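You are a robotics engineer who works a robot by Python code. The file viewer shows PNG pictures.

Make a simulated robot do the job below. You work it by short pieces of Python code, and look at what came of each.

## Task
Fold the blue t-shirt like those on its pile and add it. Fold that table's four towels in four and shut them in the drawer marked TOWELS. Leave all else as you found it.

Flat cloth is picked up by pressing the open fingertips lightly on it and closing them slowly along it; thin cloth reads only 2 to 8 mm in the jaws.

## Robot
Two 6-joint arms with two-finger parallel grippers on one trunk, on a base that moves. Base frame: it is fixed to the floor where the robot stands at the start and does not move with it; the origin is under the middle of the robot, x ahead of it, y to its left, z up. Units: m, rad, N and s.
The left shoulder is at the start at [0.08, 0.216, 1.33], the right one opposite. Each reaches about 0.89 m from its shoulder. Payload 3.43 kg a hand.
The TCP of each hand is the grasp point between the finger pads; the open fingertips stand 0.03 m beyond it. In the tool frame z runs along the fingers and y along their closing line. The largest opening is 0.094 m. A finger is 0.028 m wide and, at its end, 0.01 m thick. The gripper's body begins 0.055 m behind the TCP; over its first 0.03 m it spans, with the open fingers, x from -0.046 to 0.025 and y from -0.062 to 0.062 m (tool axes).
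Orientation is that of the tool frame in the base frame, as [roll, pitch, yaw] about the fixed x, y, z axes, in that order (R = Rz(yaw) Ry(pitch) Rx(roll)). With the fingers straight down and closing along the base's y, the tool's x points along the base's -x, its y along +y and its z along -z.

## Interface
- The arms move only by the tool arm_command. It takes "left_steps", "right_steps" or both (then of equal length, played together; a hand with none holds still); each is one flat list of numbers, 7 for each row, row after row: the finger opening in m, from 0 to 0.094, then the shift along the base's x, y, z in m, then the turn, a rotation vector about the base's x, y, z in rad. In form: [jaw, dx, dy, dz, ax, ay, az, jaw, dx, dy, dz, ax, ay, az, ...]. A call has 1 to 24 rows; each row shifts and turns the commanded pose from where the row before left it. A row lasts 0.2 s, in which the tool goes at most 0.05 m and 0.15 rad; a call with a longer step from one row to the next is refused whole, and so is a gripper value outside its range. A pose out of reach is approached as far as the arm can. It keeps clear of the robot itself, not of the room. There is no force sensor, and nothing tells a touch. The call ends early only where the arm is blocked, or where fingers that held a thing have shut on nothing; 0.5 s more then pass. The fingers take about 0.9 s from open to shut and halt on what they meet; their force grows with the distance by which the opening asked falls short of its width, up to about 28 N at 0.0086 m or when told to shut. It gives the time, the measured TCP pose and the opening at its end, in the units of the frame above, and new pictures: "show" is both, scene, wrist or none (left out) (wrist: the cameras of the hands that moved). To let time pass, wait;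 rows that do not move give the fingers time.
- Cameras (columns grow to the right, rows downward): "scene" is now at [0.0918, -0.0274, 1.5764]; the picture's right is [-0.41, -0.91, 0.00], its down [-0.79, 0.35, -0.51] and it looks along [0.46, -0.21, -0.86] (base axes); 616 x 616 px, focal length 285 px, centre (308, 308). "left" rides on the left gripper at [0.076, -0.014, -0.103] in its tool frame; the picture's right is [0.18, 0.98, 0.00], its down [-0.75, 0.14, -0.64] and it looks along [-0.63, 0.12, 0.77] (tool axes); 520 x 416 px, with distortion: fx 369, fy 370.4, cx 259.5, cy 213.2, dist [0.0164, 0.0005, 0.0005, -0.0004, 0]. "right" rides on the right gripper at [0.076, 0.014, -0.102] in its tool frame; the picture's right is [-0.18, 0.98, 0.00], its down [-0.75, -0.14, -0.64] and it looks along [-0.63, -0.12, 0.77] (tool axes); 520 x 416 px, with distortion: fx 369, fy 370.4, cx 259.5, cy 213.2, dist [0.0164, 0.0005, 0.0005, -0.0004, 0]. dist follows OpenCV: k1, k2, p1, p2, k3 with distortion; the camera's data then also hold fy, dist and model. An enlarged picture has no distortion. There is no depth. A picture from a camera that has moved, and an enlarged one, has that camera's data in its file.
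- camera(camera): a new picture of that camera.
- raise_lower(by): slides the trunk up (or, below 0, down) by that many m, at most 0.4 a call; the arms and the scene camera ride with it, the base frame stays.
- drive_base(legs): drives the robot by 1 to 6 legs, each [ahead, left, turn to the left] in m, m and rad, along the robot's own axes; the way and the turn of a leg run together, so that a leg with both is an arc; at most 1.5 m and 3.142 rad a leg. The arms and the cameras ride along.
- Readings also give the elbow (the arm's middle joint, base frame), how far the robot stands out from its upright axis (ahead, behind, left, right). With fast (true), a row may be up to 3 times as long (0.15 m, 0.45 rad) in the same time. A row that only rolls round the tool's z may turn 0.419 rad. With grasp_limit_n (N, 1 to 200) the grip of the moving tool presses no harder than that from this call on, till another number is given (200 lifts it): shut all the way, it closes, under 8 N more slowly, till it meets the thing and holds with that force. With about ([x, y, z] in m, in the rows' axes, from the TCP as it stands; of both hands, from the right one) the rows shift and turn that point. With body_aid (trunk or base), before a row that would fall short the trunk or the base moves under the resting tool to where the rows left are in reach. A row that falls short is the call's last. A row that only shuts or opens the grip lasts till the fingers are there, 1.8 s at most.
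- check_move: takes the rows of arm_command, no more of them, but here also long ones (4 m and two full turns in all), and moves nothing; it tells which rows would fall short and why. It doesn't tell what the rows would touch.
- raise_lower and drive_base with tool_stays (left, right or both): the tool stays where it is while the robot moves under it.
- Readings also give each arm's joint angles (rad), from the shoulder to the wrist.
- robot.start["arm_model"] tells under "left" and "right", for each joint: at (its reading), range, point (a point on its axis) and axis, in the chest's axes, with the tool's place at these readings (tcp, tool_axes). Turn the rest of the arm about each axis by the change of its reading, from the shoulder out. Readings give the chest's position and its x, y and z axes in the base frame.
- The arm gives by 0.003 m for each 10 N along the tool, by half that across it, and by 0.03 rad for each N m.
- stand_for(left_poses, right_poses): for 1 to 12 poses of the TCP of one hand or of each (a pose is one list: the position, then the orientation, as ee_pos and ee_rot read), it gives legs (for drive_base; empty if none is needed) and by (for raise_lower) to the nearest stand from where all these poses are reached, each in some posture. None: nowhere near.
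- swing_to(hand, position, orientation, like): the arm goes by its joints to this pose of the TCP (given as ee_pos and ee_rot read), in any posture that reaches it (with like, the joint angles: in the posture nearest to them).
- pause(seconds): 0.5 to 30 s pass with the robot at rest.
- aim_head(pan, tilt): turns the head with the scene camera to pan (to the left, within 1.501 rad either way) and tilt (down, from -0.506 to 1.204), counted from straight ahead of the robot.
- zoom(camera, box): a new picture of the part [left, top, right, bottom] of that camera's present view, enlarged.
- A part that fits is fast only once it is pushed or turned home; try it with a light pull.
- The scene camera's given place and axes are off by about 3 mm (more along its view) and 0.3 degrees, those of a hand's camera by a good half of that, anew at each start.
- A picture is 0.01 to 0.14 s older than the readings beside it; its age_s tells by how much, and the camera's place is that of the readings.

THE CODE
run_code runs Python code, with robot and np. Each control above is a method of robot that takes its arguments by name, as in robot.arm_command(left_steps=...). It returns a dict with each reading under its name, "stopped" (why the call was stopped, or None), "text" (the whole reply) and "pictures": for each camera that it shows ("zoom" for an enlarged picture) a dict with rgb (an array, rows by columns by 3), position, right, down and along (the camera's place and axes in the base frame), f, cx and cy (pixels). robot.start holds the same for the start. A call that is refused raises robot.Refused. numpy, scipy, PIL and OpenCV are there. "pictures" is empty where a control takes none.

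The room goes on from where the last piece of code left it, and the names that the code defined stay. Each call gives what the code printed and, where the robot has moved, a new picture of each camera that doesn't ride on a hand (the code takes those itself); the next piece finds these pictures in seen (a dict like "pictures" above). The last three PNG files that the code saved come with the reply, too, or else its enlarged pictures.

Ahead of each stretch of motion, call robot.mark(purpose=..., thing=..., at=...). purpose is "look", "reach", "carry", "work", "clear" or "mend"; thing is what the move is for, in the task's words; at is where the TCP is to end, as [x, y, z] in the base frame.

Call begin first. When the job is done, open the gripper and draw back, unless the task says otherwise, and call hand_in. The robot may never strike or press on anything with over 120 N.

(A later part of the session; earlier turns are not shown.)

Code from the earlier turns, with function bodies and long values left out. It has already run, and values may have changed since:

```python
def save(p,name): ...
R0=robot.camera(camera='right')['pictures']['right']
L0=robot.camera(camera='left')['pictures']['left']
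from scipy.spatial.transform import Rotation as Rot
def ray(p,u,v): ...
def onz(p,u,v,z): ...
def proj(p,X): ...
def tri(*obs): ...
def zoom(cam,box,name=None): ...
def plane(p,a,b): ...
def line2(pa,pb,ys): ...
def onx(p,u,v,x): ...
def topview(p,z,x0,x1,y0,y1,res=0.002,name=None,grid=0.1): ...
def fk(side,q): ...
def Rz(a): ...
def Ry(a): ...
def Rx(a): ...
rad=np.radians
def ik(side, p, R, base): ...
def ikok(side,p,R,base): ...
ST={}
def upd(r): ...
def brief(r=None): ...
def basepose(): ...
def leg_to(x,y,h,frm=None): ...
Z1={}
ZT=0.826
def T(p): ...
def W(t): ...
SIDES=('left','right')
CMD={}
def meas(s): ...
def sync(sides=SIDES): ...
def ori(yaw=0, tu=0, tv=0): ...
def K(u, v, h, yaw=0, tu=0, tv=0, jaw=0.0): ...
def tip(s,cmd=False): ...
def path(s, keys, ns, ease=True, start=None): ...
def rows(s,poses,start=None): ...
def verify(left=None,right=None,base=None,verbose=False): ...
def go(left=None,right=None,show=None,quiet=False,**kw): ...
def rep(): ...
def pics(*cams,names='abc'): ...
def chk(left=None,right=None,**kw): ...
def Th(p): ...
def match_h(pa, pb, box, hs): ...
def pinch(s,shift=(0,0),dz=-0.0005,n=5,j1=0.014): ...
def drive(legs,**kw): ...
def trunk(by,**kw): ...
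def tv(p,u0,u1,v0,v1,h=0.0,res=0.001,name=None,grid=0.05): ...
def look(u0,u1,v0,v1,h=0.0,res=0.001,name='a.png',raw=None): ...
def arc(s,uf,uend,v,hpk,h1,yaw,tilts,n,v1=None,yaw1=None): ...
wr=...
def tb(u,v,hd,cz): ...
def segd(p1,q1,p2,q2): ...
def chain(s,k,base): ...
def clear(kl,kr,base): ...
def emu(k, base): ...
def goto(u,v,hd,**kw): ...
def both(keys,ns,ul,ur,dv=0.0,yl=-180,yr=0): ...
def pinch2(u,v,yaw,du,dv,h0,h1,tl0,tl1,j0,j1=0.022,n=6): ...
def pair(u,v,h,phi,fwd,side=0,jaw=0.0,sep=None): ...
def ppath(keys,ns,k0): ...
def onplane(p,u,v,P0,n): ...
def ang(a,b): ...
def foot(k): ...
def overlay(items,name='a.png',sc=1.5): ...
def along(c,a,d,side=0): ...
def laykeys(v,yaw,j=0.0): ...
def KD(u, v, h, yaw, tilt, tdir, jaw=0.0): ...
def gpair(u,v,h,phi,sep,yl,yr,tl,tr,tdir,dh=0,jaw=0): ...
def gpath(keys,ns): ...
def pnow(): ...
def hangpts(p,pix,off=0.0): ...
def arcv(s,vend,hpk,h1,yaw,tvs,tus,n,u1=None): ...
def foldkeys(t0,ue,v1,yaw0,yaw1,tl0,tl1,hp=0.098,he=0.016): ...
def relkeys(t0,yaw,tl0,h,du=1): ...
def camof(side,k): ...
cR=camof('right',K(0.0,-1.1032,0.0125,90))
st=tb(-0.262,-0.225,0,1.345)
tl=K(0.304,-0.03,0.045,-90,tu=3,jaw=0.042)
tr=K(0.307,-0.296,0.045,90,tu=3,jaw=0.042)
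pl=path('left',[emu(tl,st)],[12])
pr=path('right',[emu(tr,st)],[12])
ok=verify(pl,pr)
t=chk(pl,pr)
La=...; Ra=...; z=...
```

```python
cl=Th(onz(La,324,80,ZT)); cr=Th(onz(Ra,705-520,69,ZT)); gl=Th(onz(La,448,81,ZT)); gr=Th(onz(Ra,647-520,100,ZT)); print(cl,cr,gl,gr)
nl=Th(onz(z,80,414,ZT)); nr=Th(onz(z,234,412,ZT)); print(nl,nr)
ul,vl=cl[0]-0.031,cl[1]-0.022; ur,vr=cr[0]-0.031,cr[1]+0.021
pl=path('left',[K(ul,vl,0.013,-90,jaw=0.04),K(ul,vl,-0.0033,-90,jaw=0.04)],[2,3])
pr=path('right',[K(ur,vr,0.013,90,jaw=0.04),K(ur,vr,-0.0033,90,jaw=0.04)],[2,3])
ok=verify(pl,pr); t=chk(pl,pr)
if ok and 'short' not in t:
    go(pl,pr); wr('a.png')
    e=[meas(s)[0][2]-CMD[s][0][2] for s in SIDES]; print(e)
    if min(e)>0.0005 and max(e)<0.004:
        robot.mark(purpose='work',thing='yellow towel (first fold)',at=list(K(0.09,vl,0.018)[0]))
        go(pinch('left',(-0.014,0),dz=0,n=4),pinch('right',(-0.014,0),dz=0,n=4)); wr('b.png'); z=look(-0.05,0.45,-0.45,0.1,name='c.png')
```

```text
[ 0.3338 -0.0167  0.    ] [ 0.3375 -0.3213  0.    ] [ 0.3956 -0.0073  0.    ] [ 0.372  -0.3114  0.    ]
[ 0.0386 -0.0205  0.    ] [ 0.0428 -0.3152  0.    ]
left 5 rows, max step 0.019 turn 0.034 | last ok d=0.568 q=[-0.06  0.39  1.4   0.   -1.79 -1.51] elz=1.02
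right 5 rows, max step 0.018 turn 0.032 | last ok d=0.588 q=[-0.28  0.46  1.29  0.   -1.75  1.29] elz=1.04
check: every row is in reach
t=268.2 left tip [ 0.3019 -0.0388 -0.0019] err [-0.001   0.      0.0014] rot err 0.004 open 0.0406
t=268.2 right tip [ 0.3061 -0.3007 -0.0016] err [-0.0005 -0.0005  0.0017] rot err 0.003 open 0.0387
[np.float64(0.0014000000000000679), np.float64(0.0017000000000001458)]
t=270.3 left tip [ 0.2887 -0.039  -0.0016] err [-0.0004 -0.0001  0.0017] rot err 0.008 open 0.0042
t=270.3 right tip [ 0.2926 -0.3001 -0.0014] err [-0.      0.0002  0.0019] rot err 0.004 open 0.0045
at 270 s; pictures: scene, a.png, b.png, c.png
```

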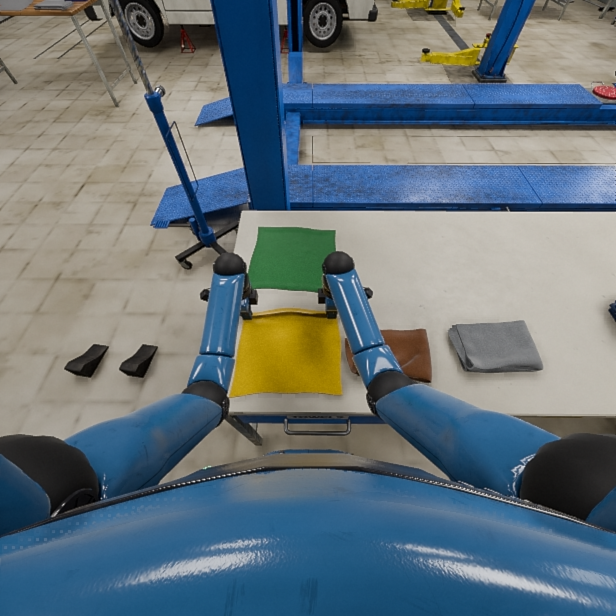

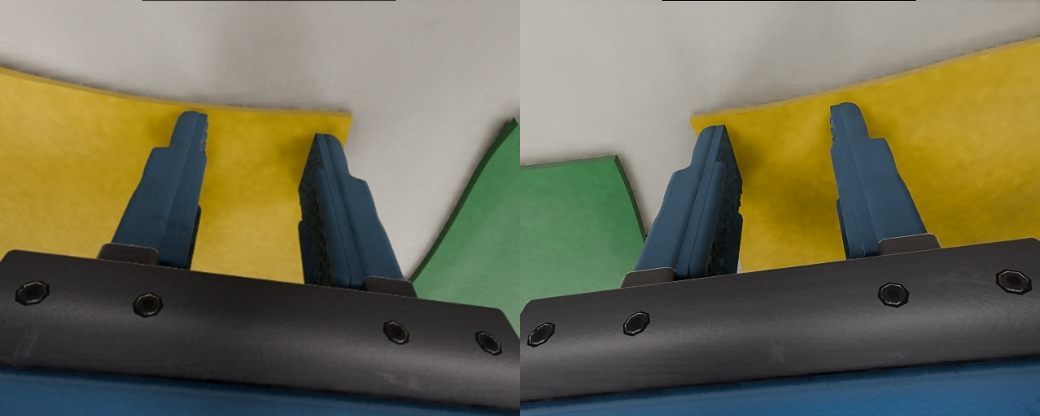

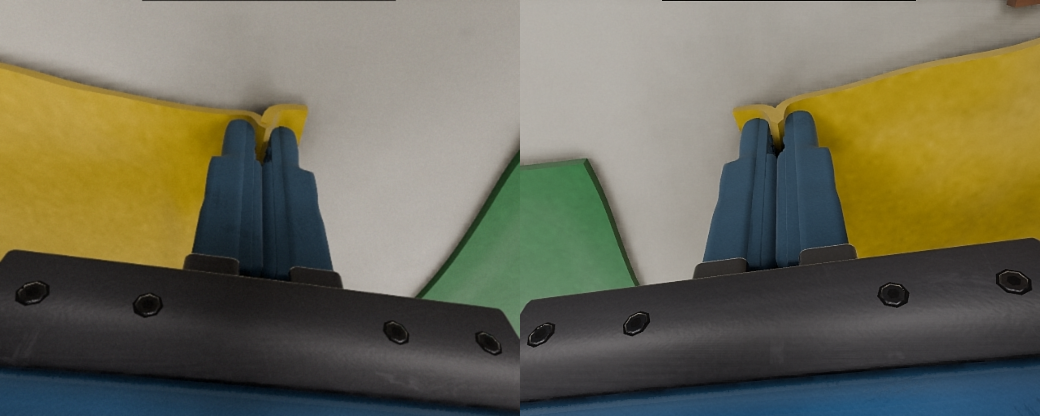

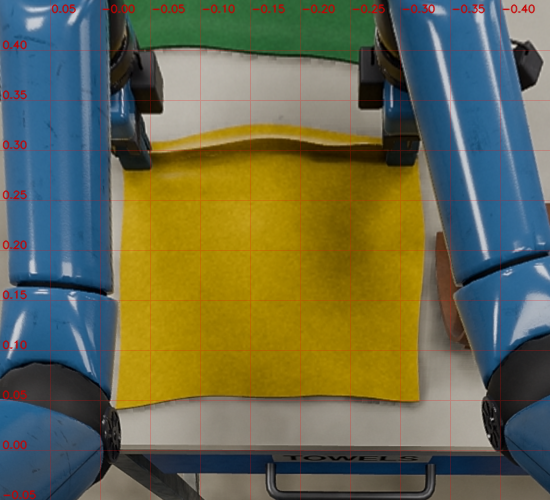

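```python
pl=arc('left',0,0.094,vl,0.095,0.016,-90,[0,10,24,26,26],14,v1=vl-0.002)
pr=arc('right',0,0.100,vr,0.095,0.016,90,[0,10,24,26,26],14,v1=vr+0.002)
def rel2(ue,v,yaw,tl0,h):
    return [K(ue-0.002,v,0.019,yaw,tu=tl0*0.9,jaw=0.035),K(ue-0.008,v,h+0.002,yaw,tu=tl0*0.6,jaw=0.05),K(ue-0.06,v,h,yaw,tu=6,jaw=0.05),K(ue-0.06,v,0.045,yaw,tu=13,jaw=0.048)]
ql=path('left',rel2(0.094,vl-0.002,-90,26,0.013),[2,2,4,2],start=pl[-1]); qr=path('right',rel2(0.100,vr+0.002,90,26,0.013),[2,2,4,2],start=pr[-1])
ok=verify(pl+ql,pr+qr); t=chk(pl+ql,pr+qr)
if ok and 'short' not in t:
    go(pl,pr); wr('b.png')
    robot.mark(purpose='clear',thing='yellow towel',at=list(ql[-1][0]))
    go(ql,qr); La,Ra=wr('c.png'); z=look(-0.05,0.45,-0.45,0.1)
```

```text
left 24 rows, max step 0.024 turn 0.087 | last ok d=0.299 q=[-0.17 -0.48  2.46 -0.04 -1.76 -1.41] elz=1.01
right 24 rows, max step 0.024 turn 0.087 | last ok d=0.333 q=[-0.69 -0.3   2.35  0.15 -1.87  0.94] elz=0.99
check: every row is in reach
t=273.5 left tip [ 0.0932 -0.0405  0.0155] err [-0.0008  0.0002 -0.0005] rot err 0.001 open 0.0042
t=273.5 right tip [ 0.0988 -0.2987  0.015 ] err [-0.0011 -0.0004 -0.001 ] rot err 0.006 open 0.0042
t=276.0 left tip [ 0.033  -0.0402  0.0448] err [-0.001   0.0005 -0.0002] rot err 0.001 open 0.0493
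t=276.0 right tip [ 0.0391 -0.2983  0.0444] err [-0.0008 -0.0001 -0.0005] rot err 0.004 open 0.0486
at 276 s; pictures: scene, b.png, c.png, a.png
```

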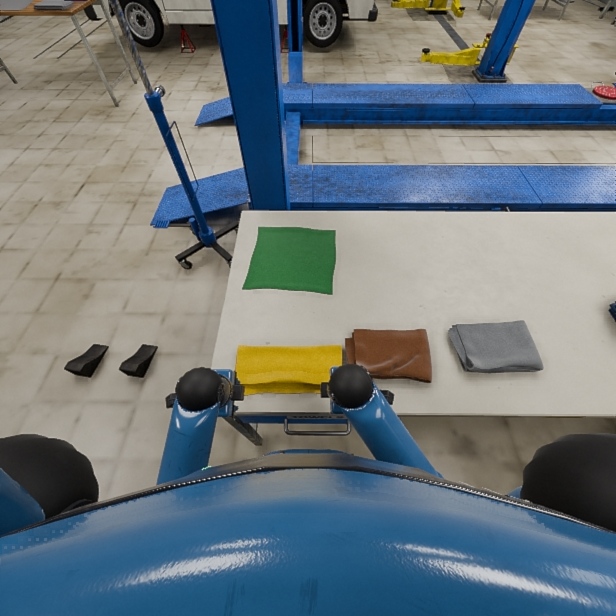

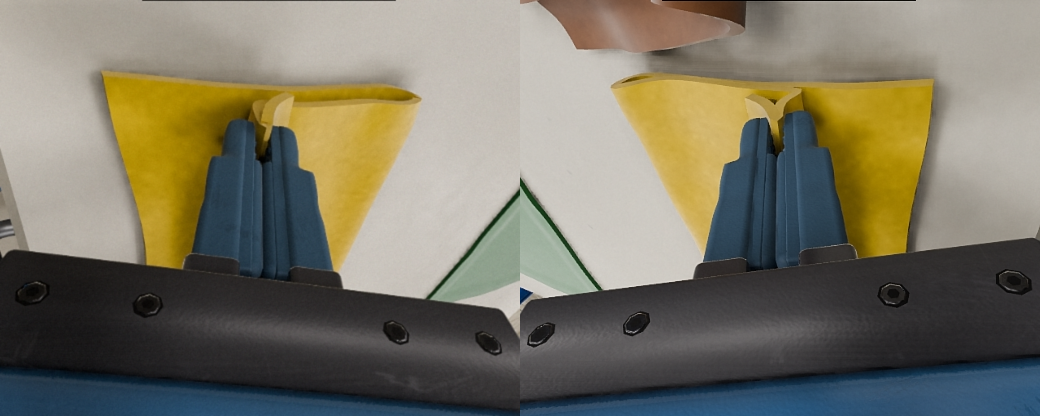

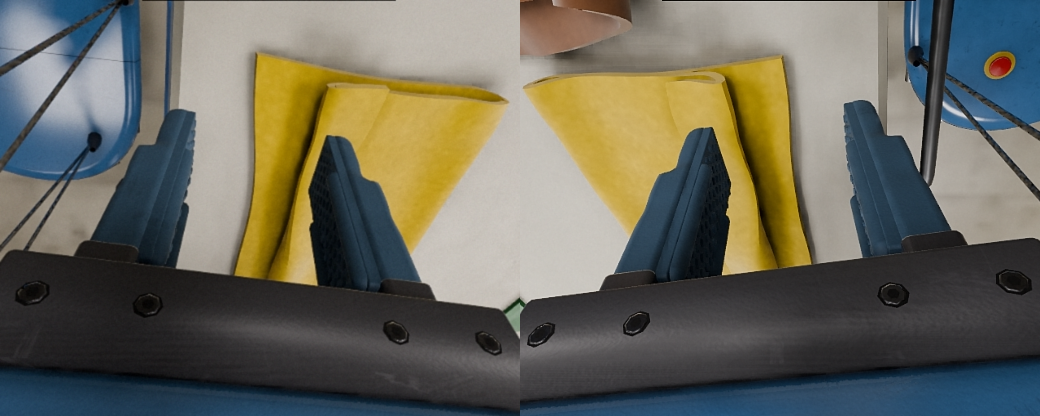

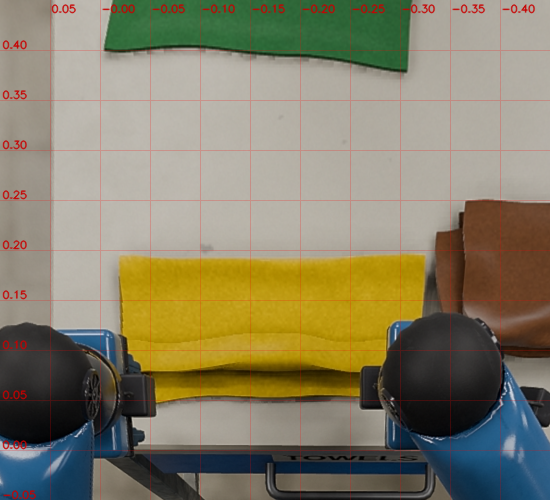

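```python
for n,(p,u,v) in dict(Ledge=(La,389,88),Ledge2=(La,366,135),Lcrease=(La,328,87),Lbot=(La,257,53),Redge=(Ra,648-520,82),Redge2=(Ra,678-520,145),Rcrease=(Ra,724-520,78),Rbot=(Ra,783-520,56)).items(): print(n,Th(onz(p,u,v,ZT+0.003)))
for tu in(-6,-4,-2,0):
    print(tu,ikok('left',*K(0.108,-0.07,0.001,-90,tu=tu)[:2],basepose())[:66],'|',ikok('right',*K(0.108,-0.265,0.001,90,tu=tu)[:2],basepose())[:66])
Zy=zoom('scene',[225,330,355,420],'a.png')
```

```text
Ledge [ 0.1107 -0.0244  0.003 ]
Ledge2 [ 0.1086 -0.0521  0.003 ]
Lcrease [ 0.0763 -0.027   0.003 ]
Lbot [ 0.0369 -0.0149  0.003 ]
Redge [ 0.1152 -0.3175  0.003 ]
Redge2 [ 0.1131 -0.2801  0.003 ]
Rcrease [ 0.0731 -0.3153  0.003 ]
Rbot [ 0.0418 -0.3221  0.003 ]
-6 BAD['wrist'] d=0.431 q=[-0.18 -0.06  2.    0.02 -2.04 -1.38] elz=0 | BAD['wrist'] d=0.462 q=[-0.51  0.05  1.88 -0.06 -2.02  1.04] elz=0
-4 BAD['wrist'] d=0.425 q=[-0.19 -0.08  2.02  0.01 -2.01 -1.38] elz=0 | ok d=0.456 q=[-0.52  0.03  1.9  -0.04 -1.99  1.04] elz=0.98
-2 ok d=0.419 q=[-0.19 -0.1   2.05  0.01 -1.98 -1.38] elz=0.98 | ok d=0.451 q=[-0.53  0.01  1.93 -0.02 -1.97  1.03] elz=0.98
0 ok d=0.413 q=[-0.2  -0.13  2.07  0.   -1.94 -1.37] elz=0.98 | ok d=0.445 q=[-0.54 -0.01  1.95 -0.   -1.94  1.03] elz=0.98
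at 276 s; pictures: a.png
```

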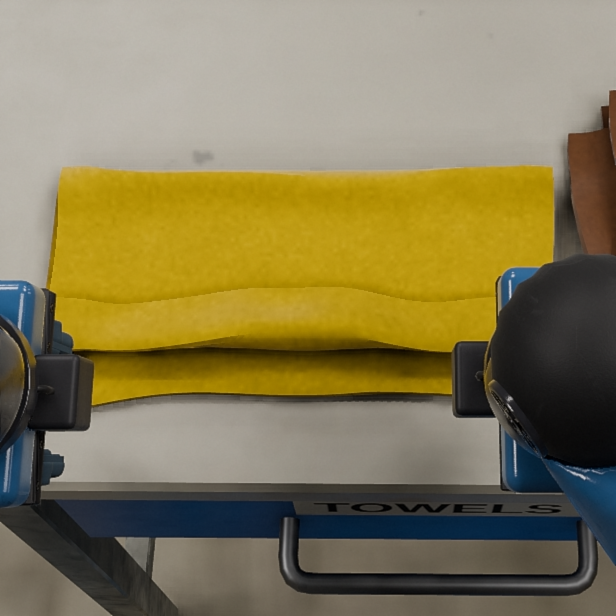

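```python
robot.mark(purpose='mend',thing='yellow towel (unroll its edge)',at=list(K(0.12,-0.06,0)[0]))
vL,vR=-0.06,-0.275; uL,uR=0.1185,0.1215
pl=path('left',[K(uL-0.02,vL,0.028,-90,tu=4,jaw=0.035),K(uL,vL,0.012,-90,tu=0,jaw=0.035),K(uL,vL,-0.0002,-90,tu=-2.5,jaw=0.035)],[3,2,2])
pr=path('right',[K(uR-0.02,vR,0.028,90,tu=4,jaw=0.035),K(uR,vR,0.012,90,tu=0,jaw=0.035),K(uR,vR,-0.0002,90,tu=-2.5,jaw=0.035)],[3,2,2])
def unroll(u,v,yaw):
    js=list(np.linspace(0.035,0.094,8)[1:])+[0.094]; out=[]
    for i,j in enumerate(js):
        f=min(1,max(0,i+0.1)/7.0); out.append(K(u-0.0295*f,v,-0.0002,yaw,tu=-2.5+1.4*f,jaw=float(j)))
    return out
ql,qr=unroll(uL,vL,-90),unroll(uR,vR,90)
ok=verify(pl+ql,pr+qr); t=chk(pl+ql,pr+qr)
if ok and 'short' not in t:
    go(pl,pr); wr('a.png')
    e=[meas(s)[0][2]-CMD[s][0][2] for s in SIDES]; print(e)
    if min(e)>0.0004 and max(e)<0.0035:
        go(ql,qr); wr('b.png')
```

```text
left 15 rows, max step 0.030 turn 0.060 | last ok d=0.402 q=[-0.17 -0.17  2.11  0.   -1.96 -1.4 ] elz=0.98
right 15 rows, max step 0.030 turn 0.060 | last ok d=0.434 q=[-0.53 -0.05  1.99 -0.01 -1.95  1.03] elz=0.98
check: every row is in reach
t=277.9 left tip [ 0.118  -0.0603  0.0025] err [-0.0005 -0.0004  0.0027] rot err 0.005 open 0.0355
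t=277.9 right tip [ 0.121  -0.275   0.0024] err [-0.0005 -0.      0.0026] rot err 0.003 open 0.0352
[np.float64(0.002728553352544294), np.float64(0.002628553352544305)]
t=280.4 left tip [ 0.0895 -0.0604  0.0014] err [ 0.0002 -0.0003  0.0016] rot err 0.009 open 0.0941
t=280.4 right tip [ 0.0923 -0.2751  0.0014] err [ 0.     -0.0002  0.0016] rot err 0.010 open 0.0941
at 281 s; pictures: scene, a.png, b.png
```

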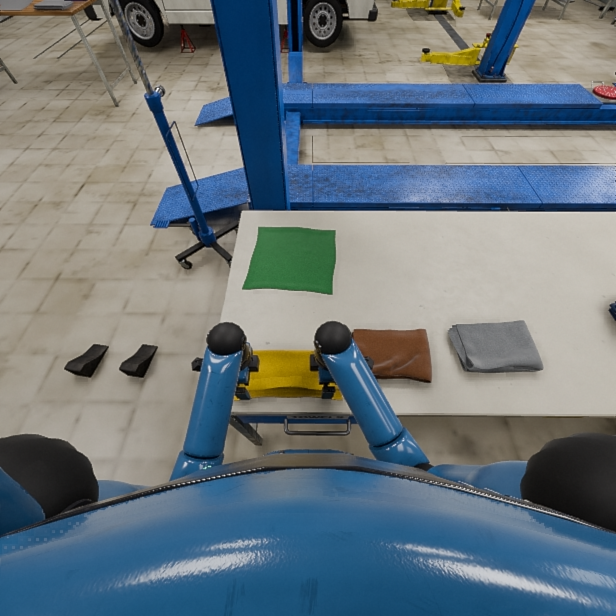

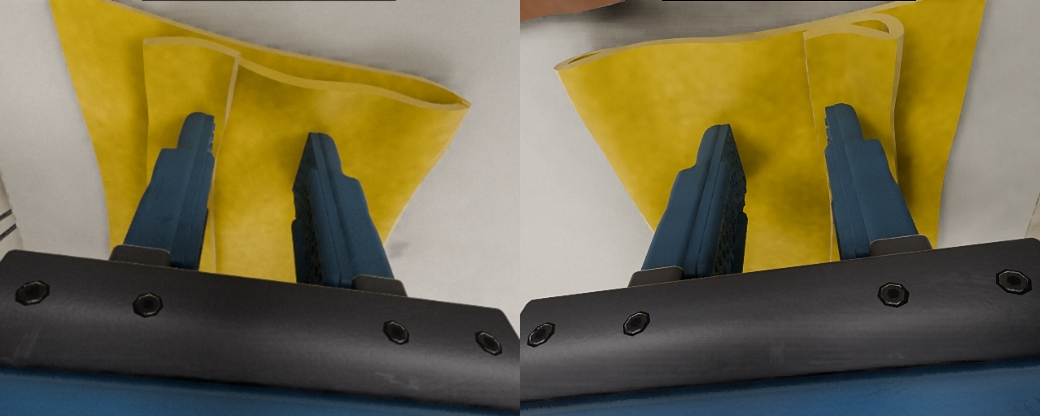

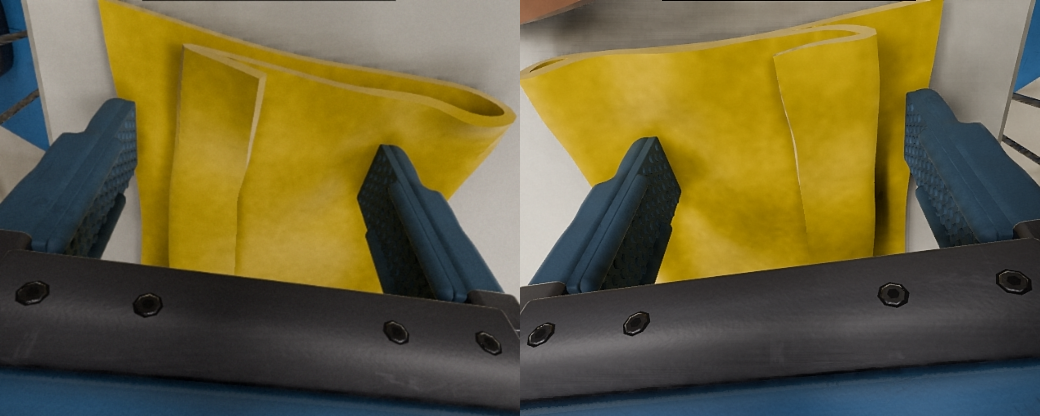

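```python
La,Ra=wr('c.png')
for n,(p,u,v) in dict(Ledge=(La,246,175),Ledge2=(La,237,240),Lcrease=(La,173,175),Lbot=(La,103,10),Redge=(Ra,799-520,165),Rcrease=(Ra,876-520,160),Rbot=(Ra,940-520,8),Lfold=(La,513,118),Rfold=(Ra,2,78)).items(): print(n,Th(onz(p,u,v,ZT+0.004)))
zoom('left',[130,10,330,170],'a.png'); zoom('right',[220,0,420,160],'b.png');
```

```text
Ledge [ 0.0862 -0.0711  0.004 ]
Ledge2 [ 0.088  -0.1096  0.004 ]
Lcrease [ 0.0558 -0.0771  0.004 ]
Lbot [ 0.032  -0.0185  0.004 ]
Redge [ 0.0851 -0.2686  0.004 ]
Rcrease [ 0.0537 -0.2649  0.004 ]
Rbot [ 0.033  -0.3171  0.004 ]
Lfold [ 0.1799 -0.027   0.004 ]
Rfold [ 0.1739 -0.3217  0.004 ]
at 281 s; pictures: c.png, a.png, b.png
```

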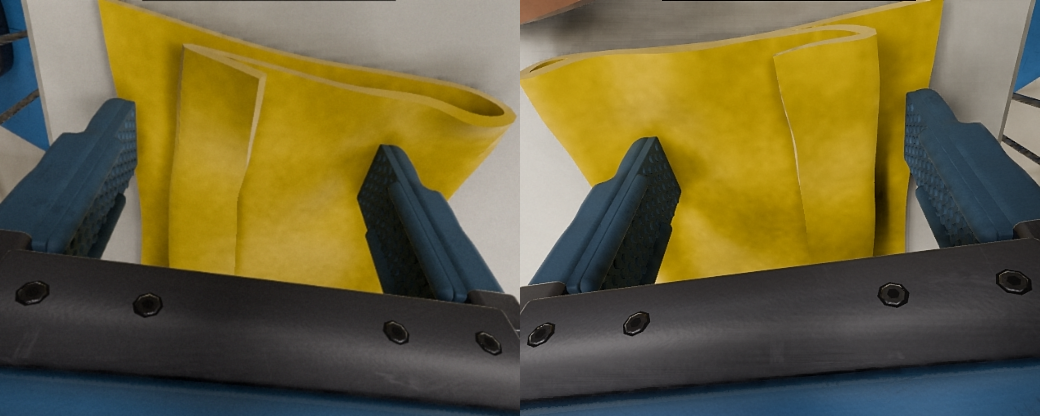

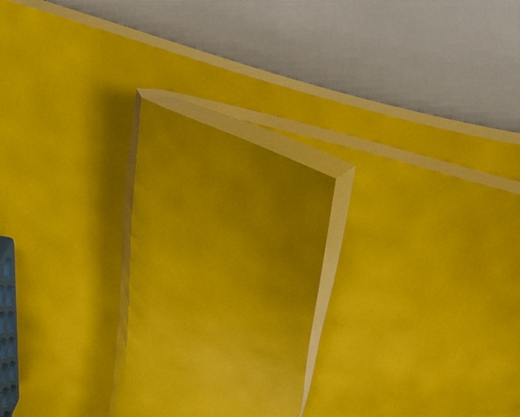

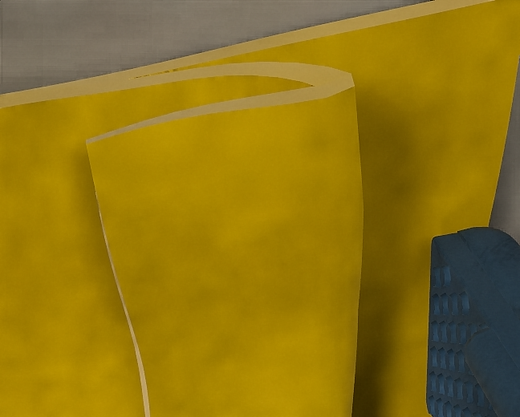

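```python
def flick(v,yaw,ue):
    pts=[(ue+0.04,0.0035,0,0.094),(ue+0.008,0.0022,0,0.094),(ue-0.004,0.0022,0,0.094),(ue-0.007,0.010,1,0.094),(ue-0.013,0.018,3,0.094),(ue-0.023,0.022,5,0.094),(ue-0.042,0.02,6,0.094),(ue-0.068,0.011,6,0.094),(ue-0.078,0.03,11,0.094)]
    return [K(u-j/2*np.cos(rad(tl)),v,h-j/2*np.sin(rad(tl)),yaw,tu=tl,jaw=j) for u,h,tl,j in pts]
ns=[1,2,2,1,1,1,1,2,1]
pl=path('left',flick(-0.06,-90,0.087),ns,ease=False); pr=path('right',flick(-0.275,90,0.085),ns,ease=False)
ok=verify(pl,pr); t=chk(pl,pr)
if ok and 'short' not in t:
    go(pl,pr); La,Ra=wr('c.png'); z=look(-0.05,0.45,-0.45,0.1)
```

```text
left 12 rows, max step 0.020 turn 0.087 | last ok d=0.291 q=[-0.43 -0.69  2.49 -0.08 -1.63 -1.15] elz=1.04
right 12 rows, max step 0.020 turn 0.087 | last ok d=0.332 q=[-1.02 -0.42  2.35  0.17 -1.83  0.6 ] elz=1.00
check: every row is in reach
t=284.3 left tip [-0.0379 -0.0603  0.0206] err [-0.0007 -0.0004 -0.0004] rot err 0.004 open 0.0941
t=284.3 right tip [-0.0407 -0.2754  0.0206] err [-0.0016 -0.0004 -0.0004] rot err 0.002 open 0.0941
at 284 s; pictures: scene, c.png, a.png
```

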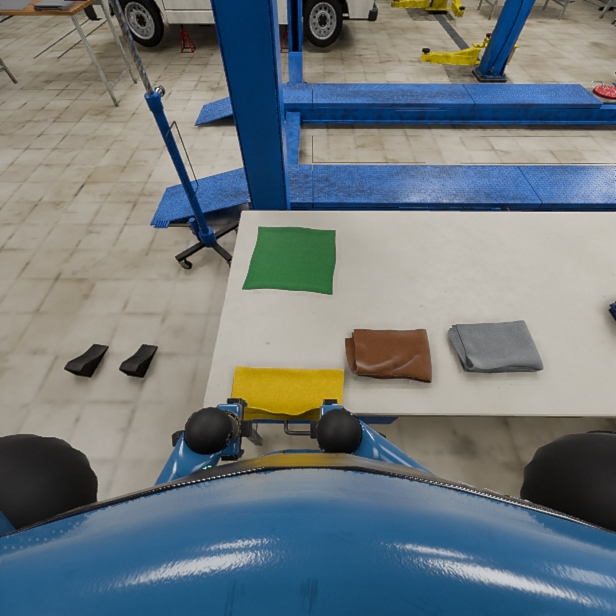

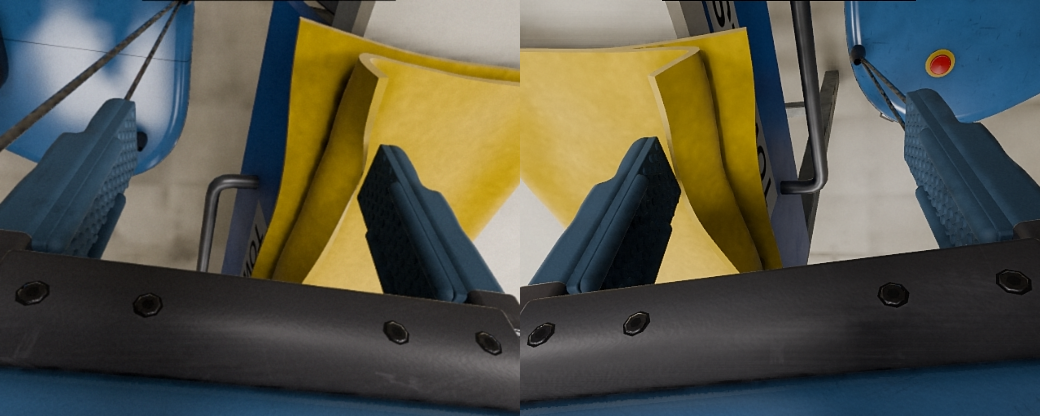

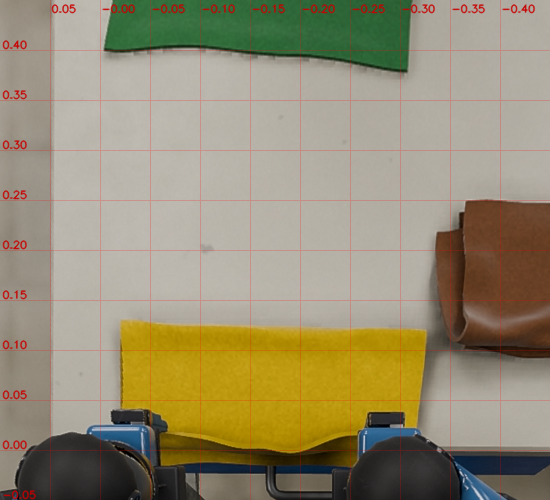

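```python
Zl=zoom('left',[270,0,470,200],'a.png'); Zr=zoom('right',[70,0,290,200],'b.png'); Zy=zoom('scene',[222,345,362,445],'c.png')
for n,(p,u,v) in dict(Lcrease=(La,362,54),Lbot=(La,300,18),Rcrease=(Ra,697-520,48),Rbot=(Ra,746-520,28)).items(): print(n,Th(onz(p,u,v,ZT+0.003)))
for hh in(0.02,0.03): print(Th(onz(La,381,78,ZT+hh)),Th(onz(Ra,651-520,76,ZT+hh)))
```

```text
Lcrease [ 0.0023 -0.0225  0.003 ]
Lbot [-0.0273 -0.0133  0.003 ]
Rcrease [-0.0111 -0.3141  0.003 ]
Rbot [-0.033  -0.3185  0.003 ]
[ 0.0042 -0.0255  0.02  ] [ 0.0027 -0.3111  0.02  ]
[-0.0021 -0.0222  0.03  ] [-0.0038 -0.3142  0.03  ]
at 284 s; pictures: a.png, b.png, c.png
```

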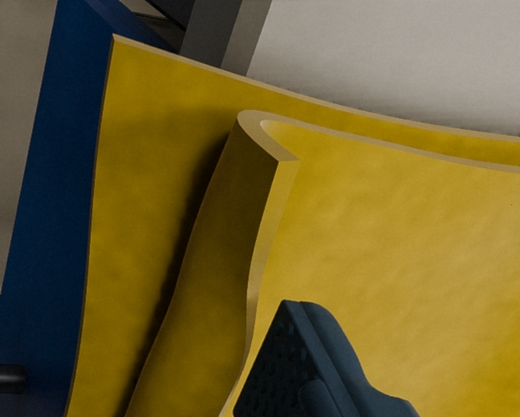

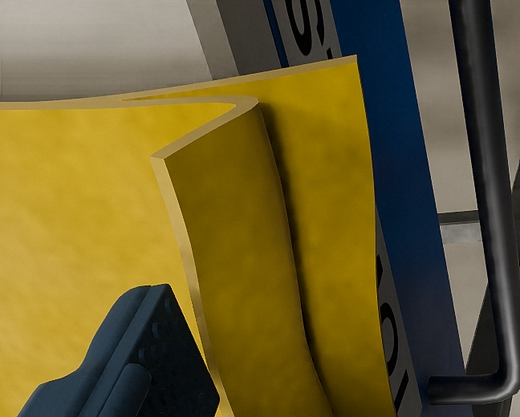

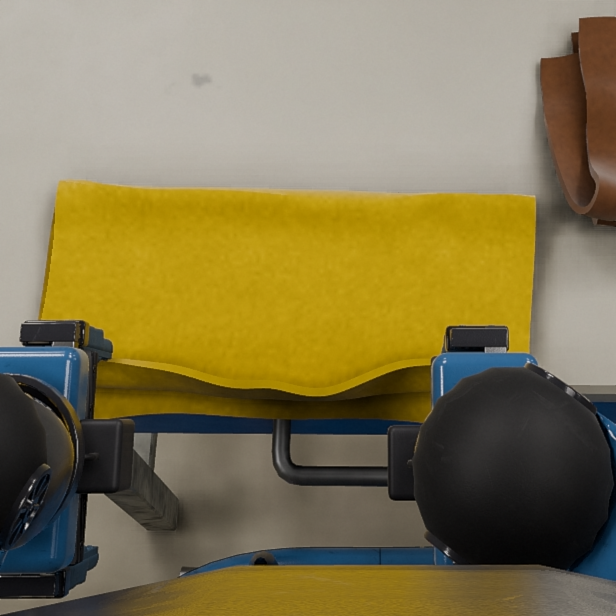

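```python
vL,vR=-0.068,-0.268
def over(v,yaw,u0): return [K(-0.005,v,0.05,yaw,tu=12,jaw=0.07),K(u0-0.008,v,0.047,yaw,tu=9,jaw=0.03),K(u0,v,0.016,yaw,tu=2,jaw=0.02),K(u0,v,-0.0008,yaw,tu=0,jaw=0.02)]
pl=path('left',over(vL,-90,0.052),[2,3,2,2]); pr=path('right',over(vR,90,0.048),[2,3,2,2])
ok=verify(pl,pr); t=chk(pl,pr)
if ok and 'short' not in t:
    go(pl,pr); wr('a.png')
    e=[meas(s)[0][2]-CMD[s][0][2] for s in SIDES]; print(e)
    if min(e)>0.0004 and max(e)<0.0035:
        go(path('left',[K(0.107,vL,-0.0008,-90,jaw=0.02)],[4]),path('right',[K(0.109,vR,-0.0008,90,jaw=0.02)],[4])); La,Ra=wr('b.png')
```

```text
left 9 rows, max step 0.024 turn 0.068 | last ok d=0.376 q=[-0.23 -0.28  2.2   0.   -1.92 -1.34] elz=0.99
right 9 rows, max step 0.024 turn 0.068 | last ok d=0.408 q=[-0.64 -0.15  2.09  0.   -1.94  0.93] elz=0.98
check: every row is in reach
t=286.5 left tip [ 0.0512 -0.068   0.0012] err [-0.001  0.     0.002] rot err 0.007 open 0.0198
t=286.5 right tip [ 0.0469 -0.2687  0.0005] err [-0.0013 -0.0008  0.0013] rot err 0.006 open 0.0195
[np.float64(0.0020000000000000018), np.float64(0.0013000000000000789)]
t=287.7 left tip [ 0.105  -0.0684  0.001 ] err [-0.0021 -0.0003  0.0018] rot err 0.005 open 0.0198
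t=287.7 right tip [ 0.1066 -0.2689  0.001 ] err [-0.0025 -0.001   0.0018] rot err 0.005 open 0.0195
at 288 s; pictures: scene, a.png, b.png
```

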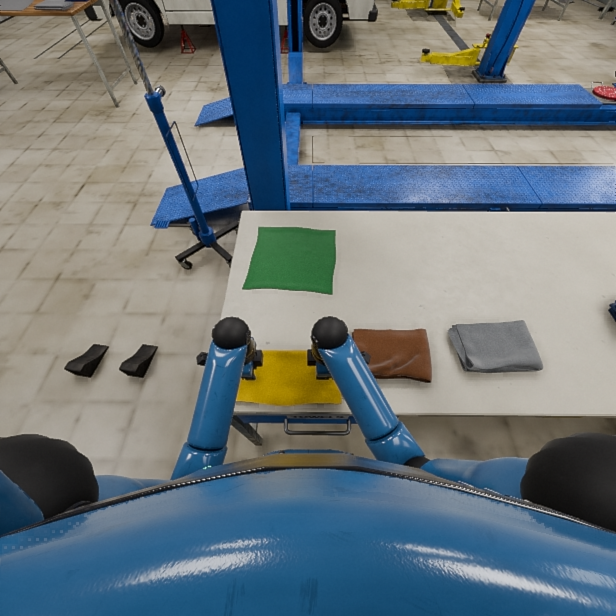

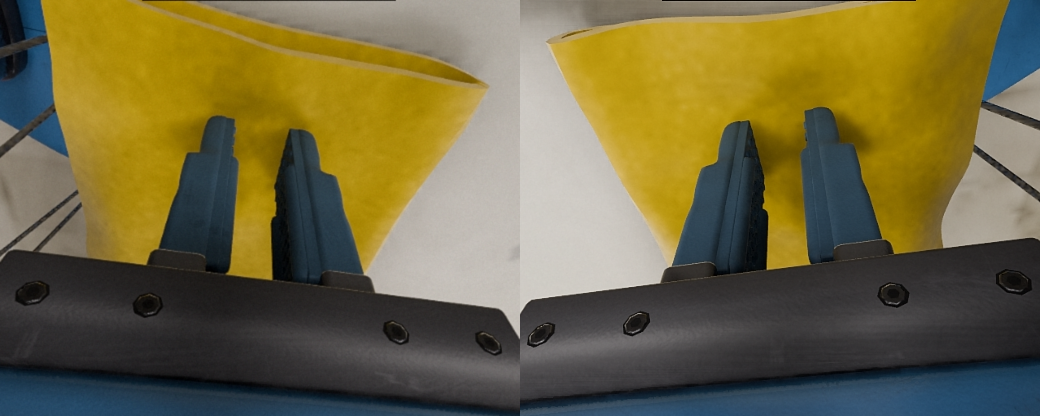

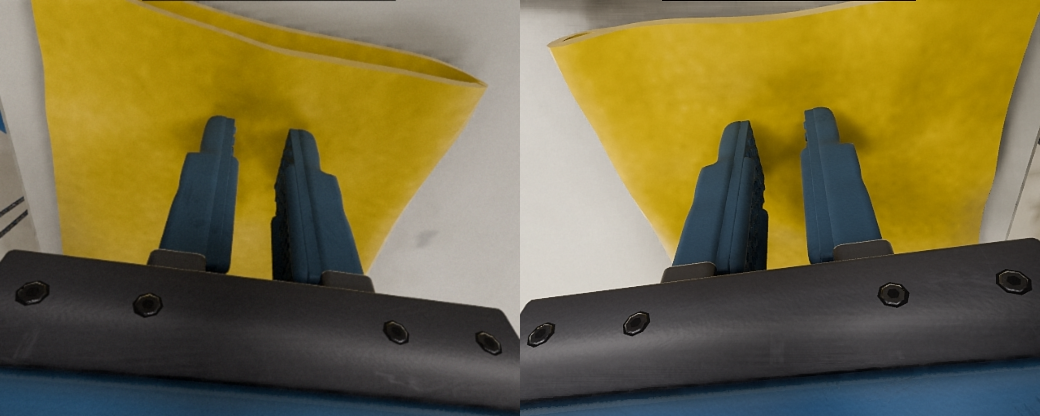

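```python
robot.mark(purpose='reach',thing='yellow towel (right end)',at=list(K(0.10,-0.285,0)[0]))
pr=path('right',[K(0.125,-0.29,0.04,90,tu=6,jaw=0.02),K(0.33,-0.48,0.07,90,tu=10,jaw=0.02)],[2,9])
pl=path('left',[K(0.107,-0.08,0.025,-80,tu=3,jaw=0.025),K(0.10,-0.283,0.032,0,tu=3,jaw=0.042)],[2,12])
ok=verify(pl,pr); t=chk(pl,pr); print(min(clear(x,y,basepose()) for x,y in zip(pl,pr+[pr[-1]]*3)))
if ok and 'short' not in t:
    go(pl,pr); La=robot.camera(camera='left')['pictures']['left']; z=look(-0.05,0.45,-0.45,0.1,name='b.png')
    overlay([(La,[K(0.10,-0.283,0.0,0,jaw=0.042)])])
```

```text
left 14 rows, max step 0.026 turn 0.124 | last ok d=0.462 q=[-0.78  0.13  1.88 -0.04 -1.97  0.76] elz=0.99
right 11 rows, max step 0.045 turn 0.057 | last ok d=0.526 q=[ 0.08  0.4   1.61 -0.01 -1.84  1.64] elz=1.03
check: every row is in reach
0.18070649362690747
t=291.0 left tip [ 0.0986 -0.2839  0.032 ] err [-0.0014 -0.0009  0.    ] rot err 0.004 open 0.0406
t=291.0 right tip [ 0.3287 -0.4809  0.0688] err [-0.0013 -0.0009 -0.0011] rot err 0.002 open 0.0195
at 291 s; pictures: scene, b.png, a.png
```

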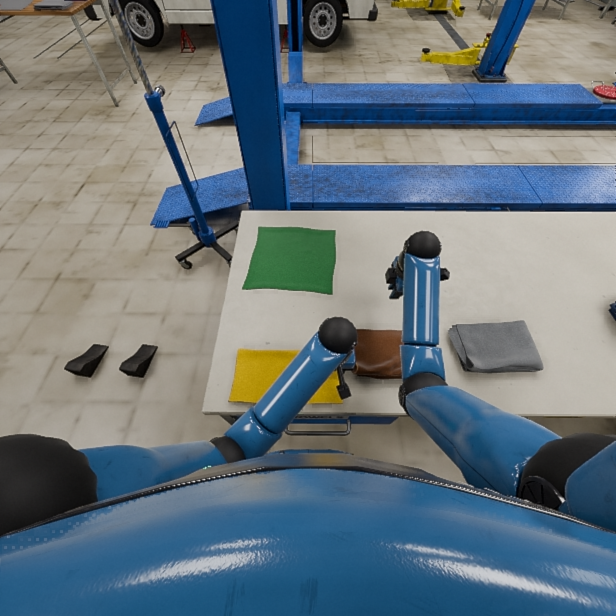

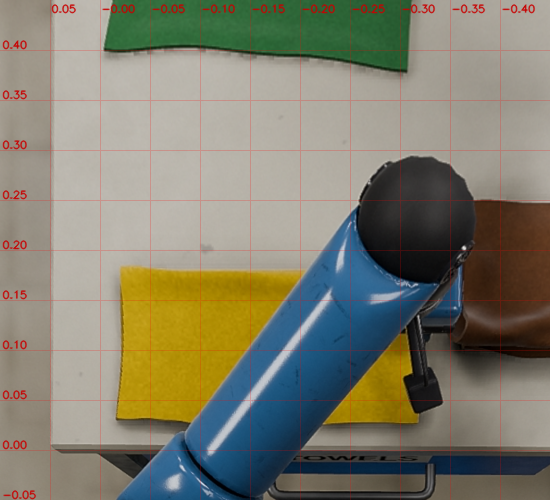

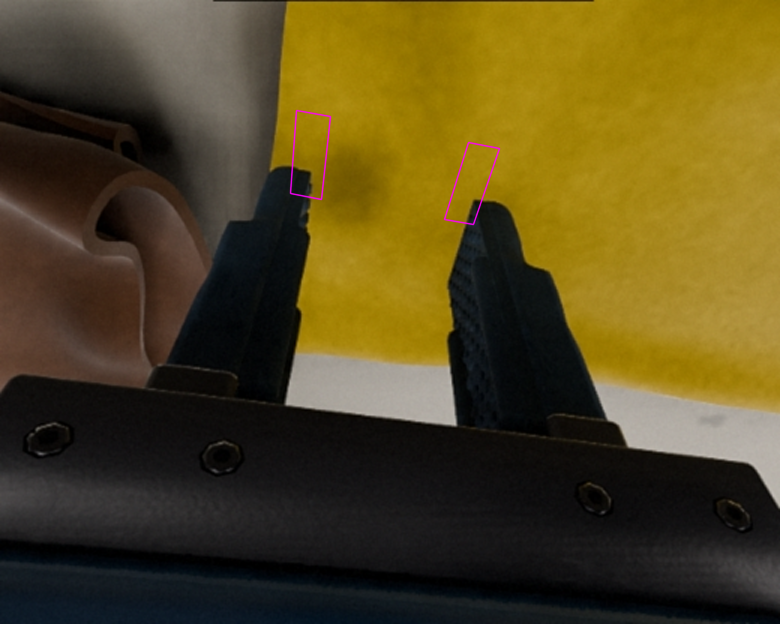

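```python
e=Th(onz(La,184,100,ZT+0.001)); print(e)
ul,vl=0.098,e[1]+0.0295
pl=path('left',[K(ul,vl,0.011,0,jaw=0.035),K(ul,vl,-0.0012,0,jaw=0.035)],[2,2])
go(pl,None)
e=meas('left')[0][2]-CMD['left'][0][2]; print(e)
if 0.0005<e<0.0045:
    robot.mark(purpose='work',thing='yellow towel (second fold)',at=list(K(ul,-0.075,0.02)[0]))
    go(pinch('left',(0,0.011),dz=0,n=4,j1=0.016),None); pics('left',names='b')
    if ST['left_opening']>0.0062:
        pl=arcv('left',-0.076,0.095,0.021,0,[0,0,-14,-30,-42],[0,9,12,7,0],13,u1=ul+0.003)
        ok=verify(pl,None); t=chk(pl,None)
        if ok and 'short' not in t: go(pl,None)
La,Ra=wr('c.png'); z=look(-0.05,0.45,-0.45,0.1)
```

```text
[ 0.0992 -0.3191  0.001 ]
t=292.1 left tip [ 0.0973 -0.2899  0.0009] err [-0.0008 -0.0002  0.0021] rot err 0.004 open 0.0346
t=292.1 right tip [ 0.328  -0.4805  0.0694] err [-0.002  -0.0005 -0.0005] rot err 0.002 open 0.0195
0.0020999999999998797
t=294.1 left tip [ 0.0979 -0.2799  0.0011] err [-0.0003 -0.0011  0.0023] rot err 0.008 open 0.0067
t=294.1 right tip [ 0.3282 -0.481   0.069 ] err [-0.0017 -0.001  -0.0009] rot err 0.002 open 0.0195
left 13 rows, max step 0.027 turn 0.106 | last ok d=0.443 q=[ 0.31 -0.14  1.96  0.76 -1.96 -0.06] elz=0.98
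     (3, "BAD['wrist'] d=0.392 q=[-0.73  0.02  2.15 -0.11 -2.03  0.67] elz=0.98")
     (4, "BAD['wrist'] d=0.362 q=[-0.64 -0.04  2.25 -0.04 -2.    0.61] elz=0.98")
check: every row is in reach
at 294 s; pictures: scene, b.png, c.png, a.png
```

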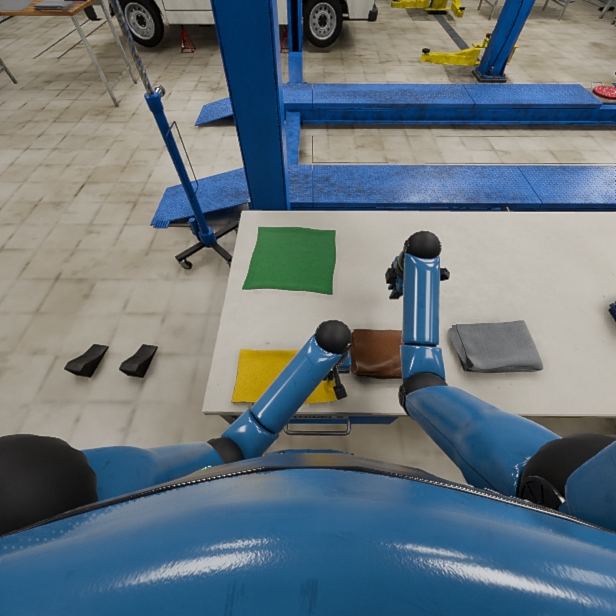

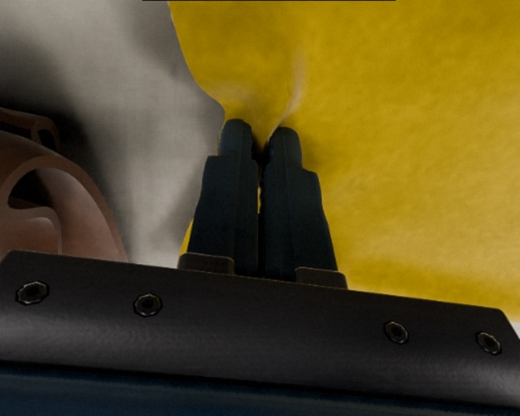

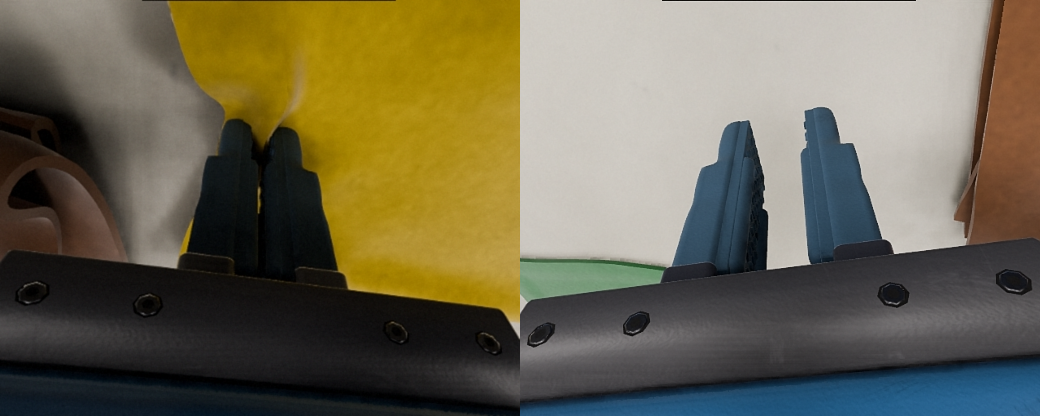

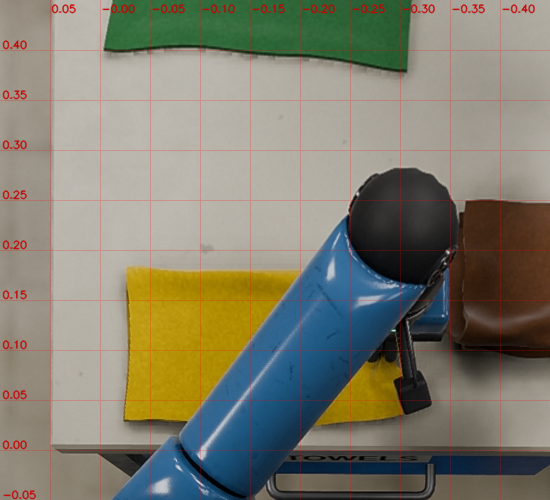

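```python
pl=arcv('left',-0.081,0.093,0.021,0,[0,-5,-16,-30,-42],[0,11,13,8,0],13,u1=ul+0.003)
ok=verify(pl,None); t=chk(pl,None)
if ok and 'short' not in t:
    go(pl,None); La,Ra=wr('c.png'); z=look(-0.05,0.3,-0.35,0.1,res=0.0007,raw='b.png')
```

```text
left 13 rows, max step 0.025 turn 0.091 | last ok d=0.442 q=[ 0.3  -0.15  1.96  0.76 -1.95 -0.05] elz=0.98
check: every row is in reach
t=297.3 left tip [ 0.1003 -0.0809  0.0211] err [-0.0007  0.      0.0002] rot err 0.004 open 0.0058
t=297.3 right tip [ 0.3284 -0.4809  0.0689] err [-0.0016 -0.0009 -0.001 ] rot err 0.002 open 0.0195
at 297 s; pictures: scene, c.png, b.png, a.png
```

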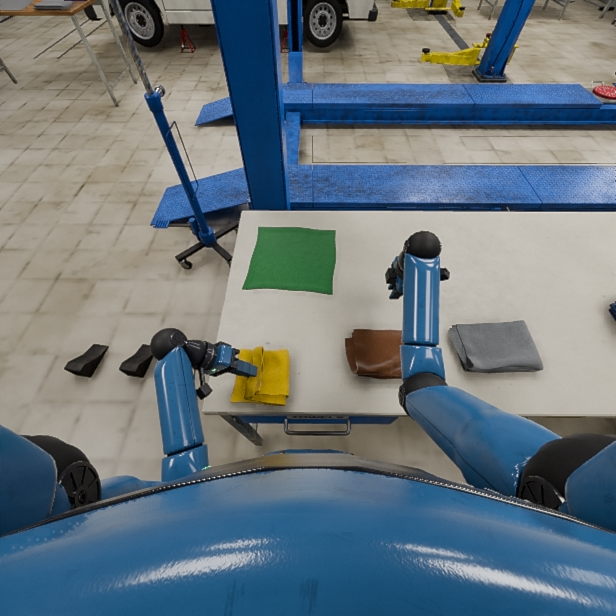

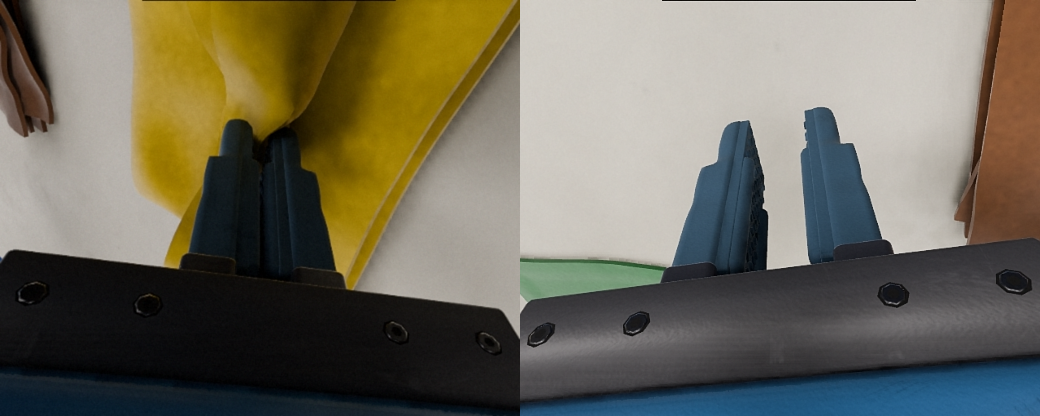

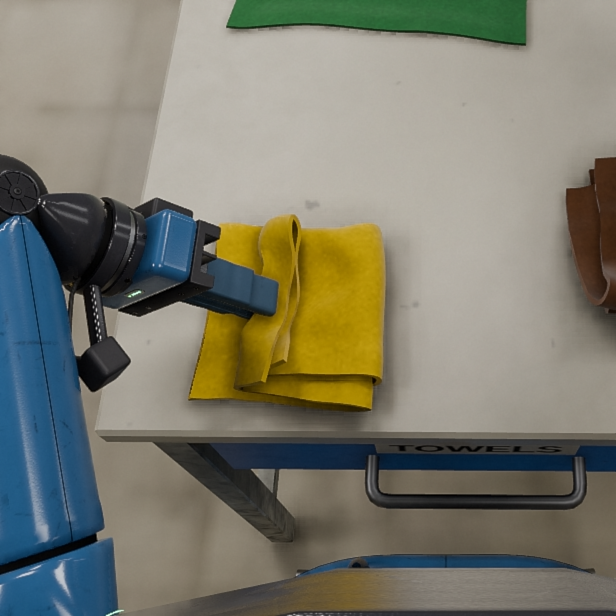

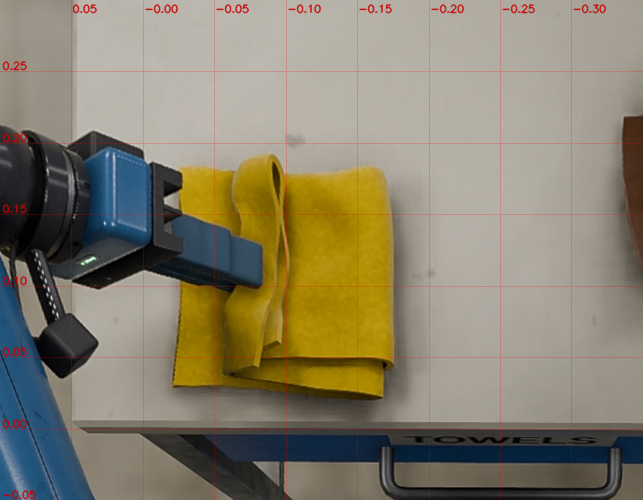

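```python
robot.mark(purpose='clear',thing='yellow towel',at=list(K(0.10,0.0,0.05)[0]))
pl=path('left',[K(0.101,-0.085,0.03,0,tv=-38,jaw=0.035),K(0.101,-0.083,0.03,0,tv=-30,jaw=0.06)],[2,2])
ok=verify(pl,None); t=chk(pl,None)
if ok and 'short' not in t:
    go(pl,None); La,Ra=wr('c.png'); z=look(-0.05,0.3,-0.35,0.1,res=0.0007,raw='b.png')
```

```text
left 4 rows, max step 0.006 turn 0.090 | last ok d=0.408 q=[ 0.16 -0.15  2.09  0.56 -1.96  0.05] elz=0.98
check: every row is in reach
t=298.5 left tip [ 0.1009 -0.0828  0.0299] err [-0.0001  0.0002 -0.0001] rot err 0.003 open 0.0595
t=298.5 right tip [ 0.3286 -0.4808  0.0689] err [-0.0014 -0.0008 -0.001 ] rot err 0.002 open 0.0195
at 299 s; pictures: scene, c.png, b.png, a.png
```

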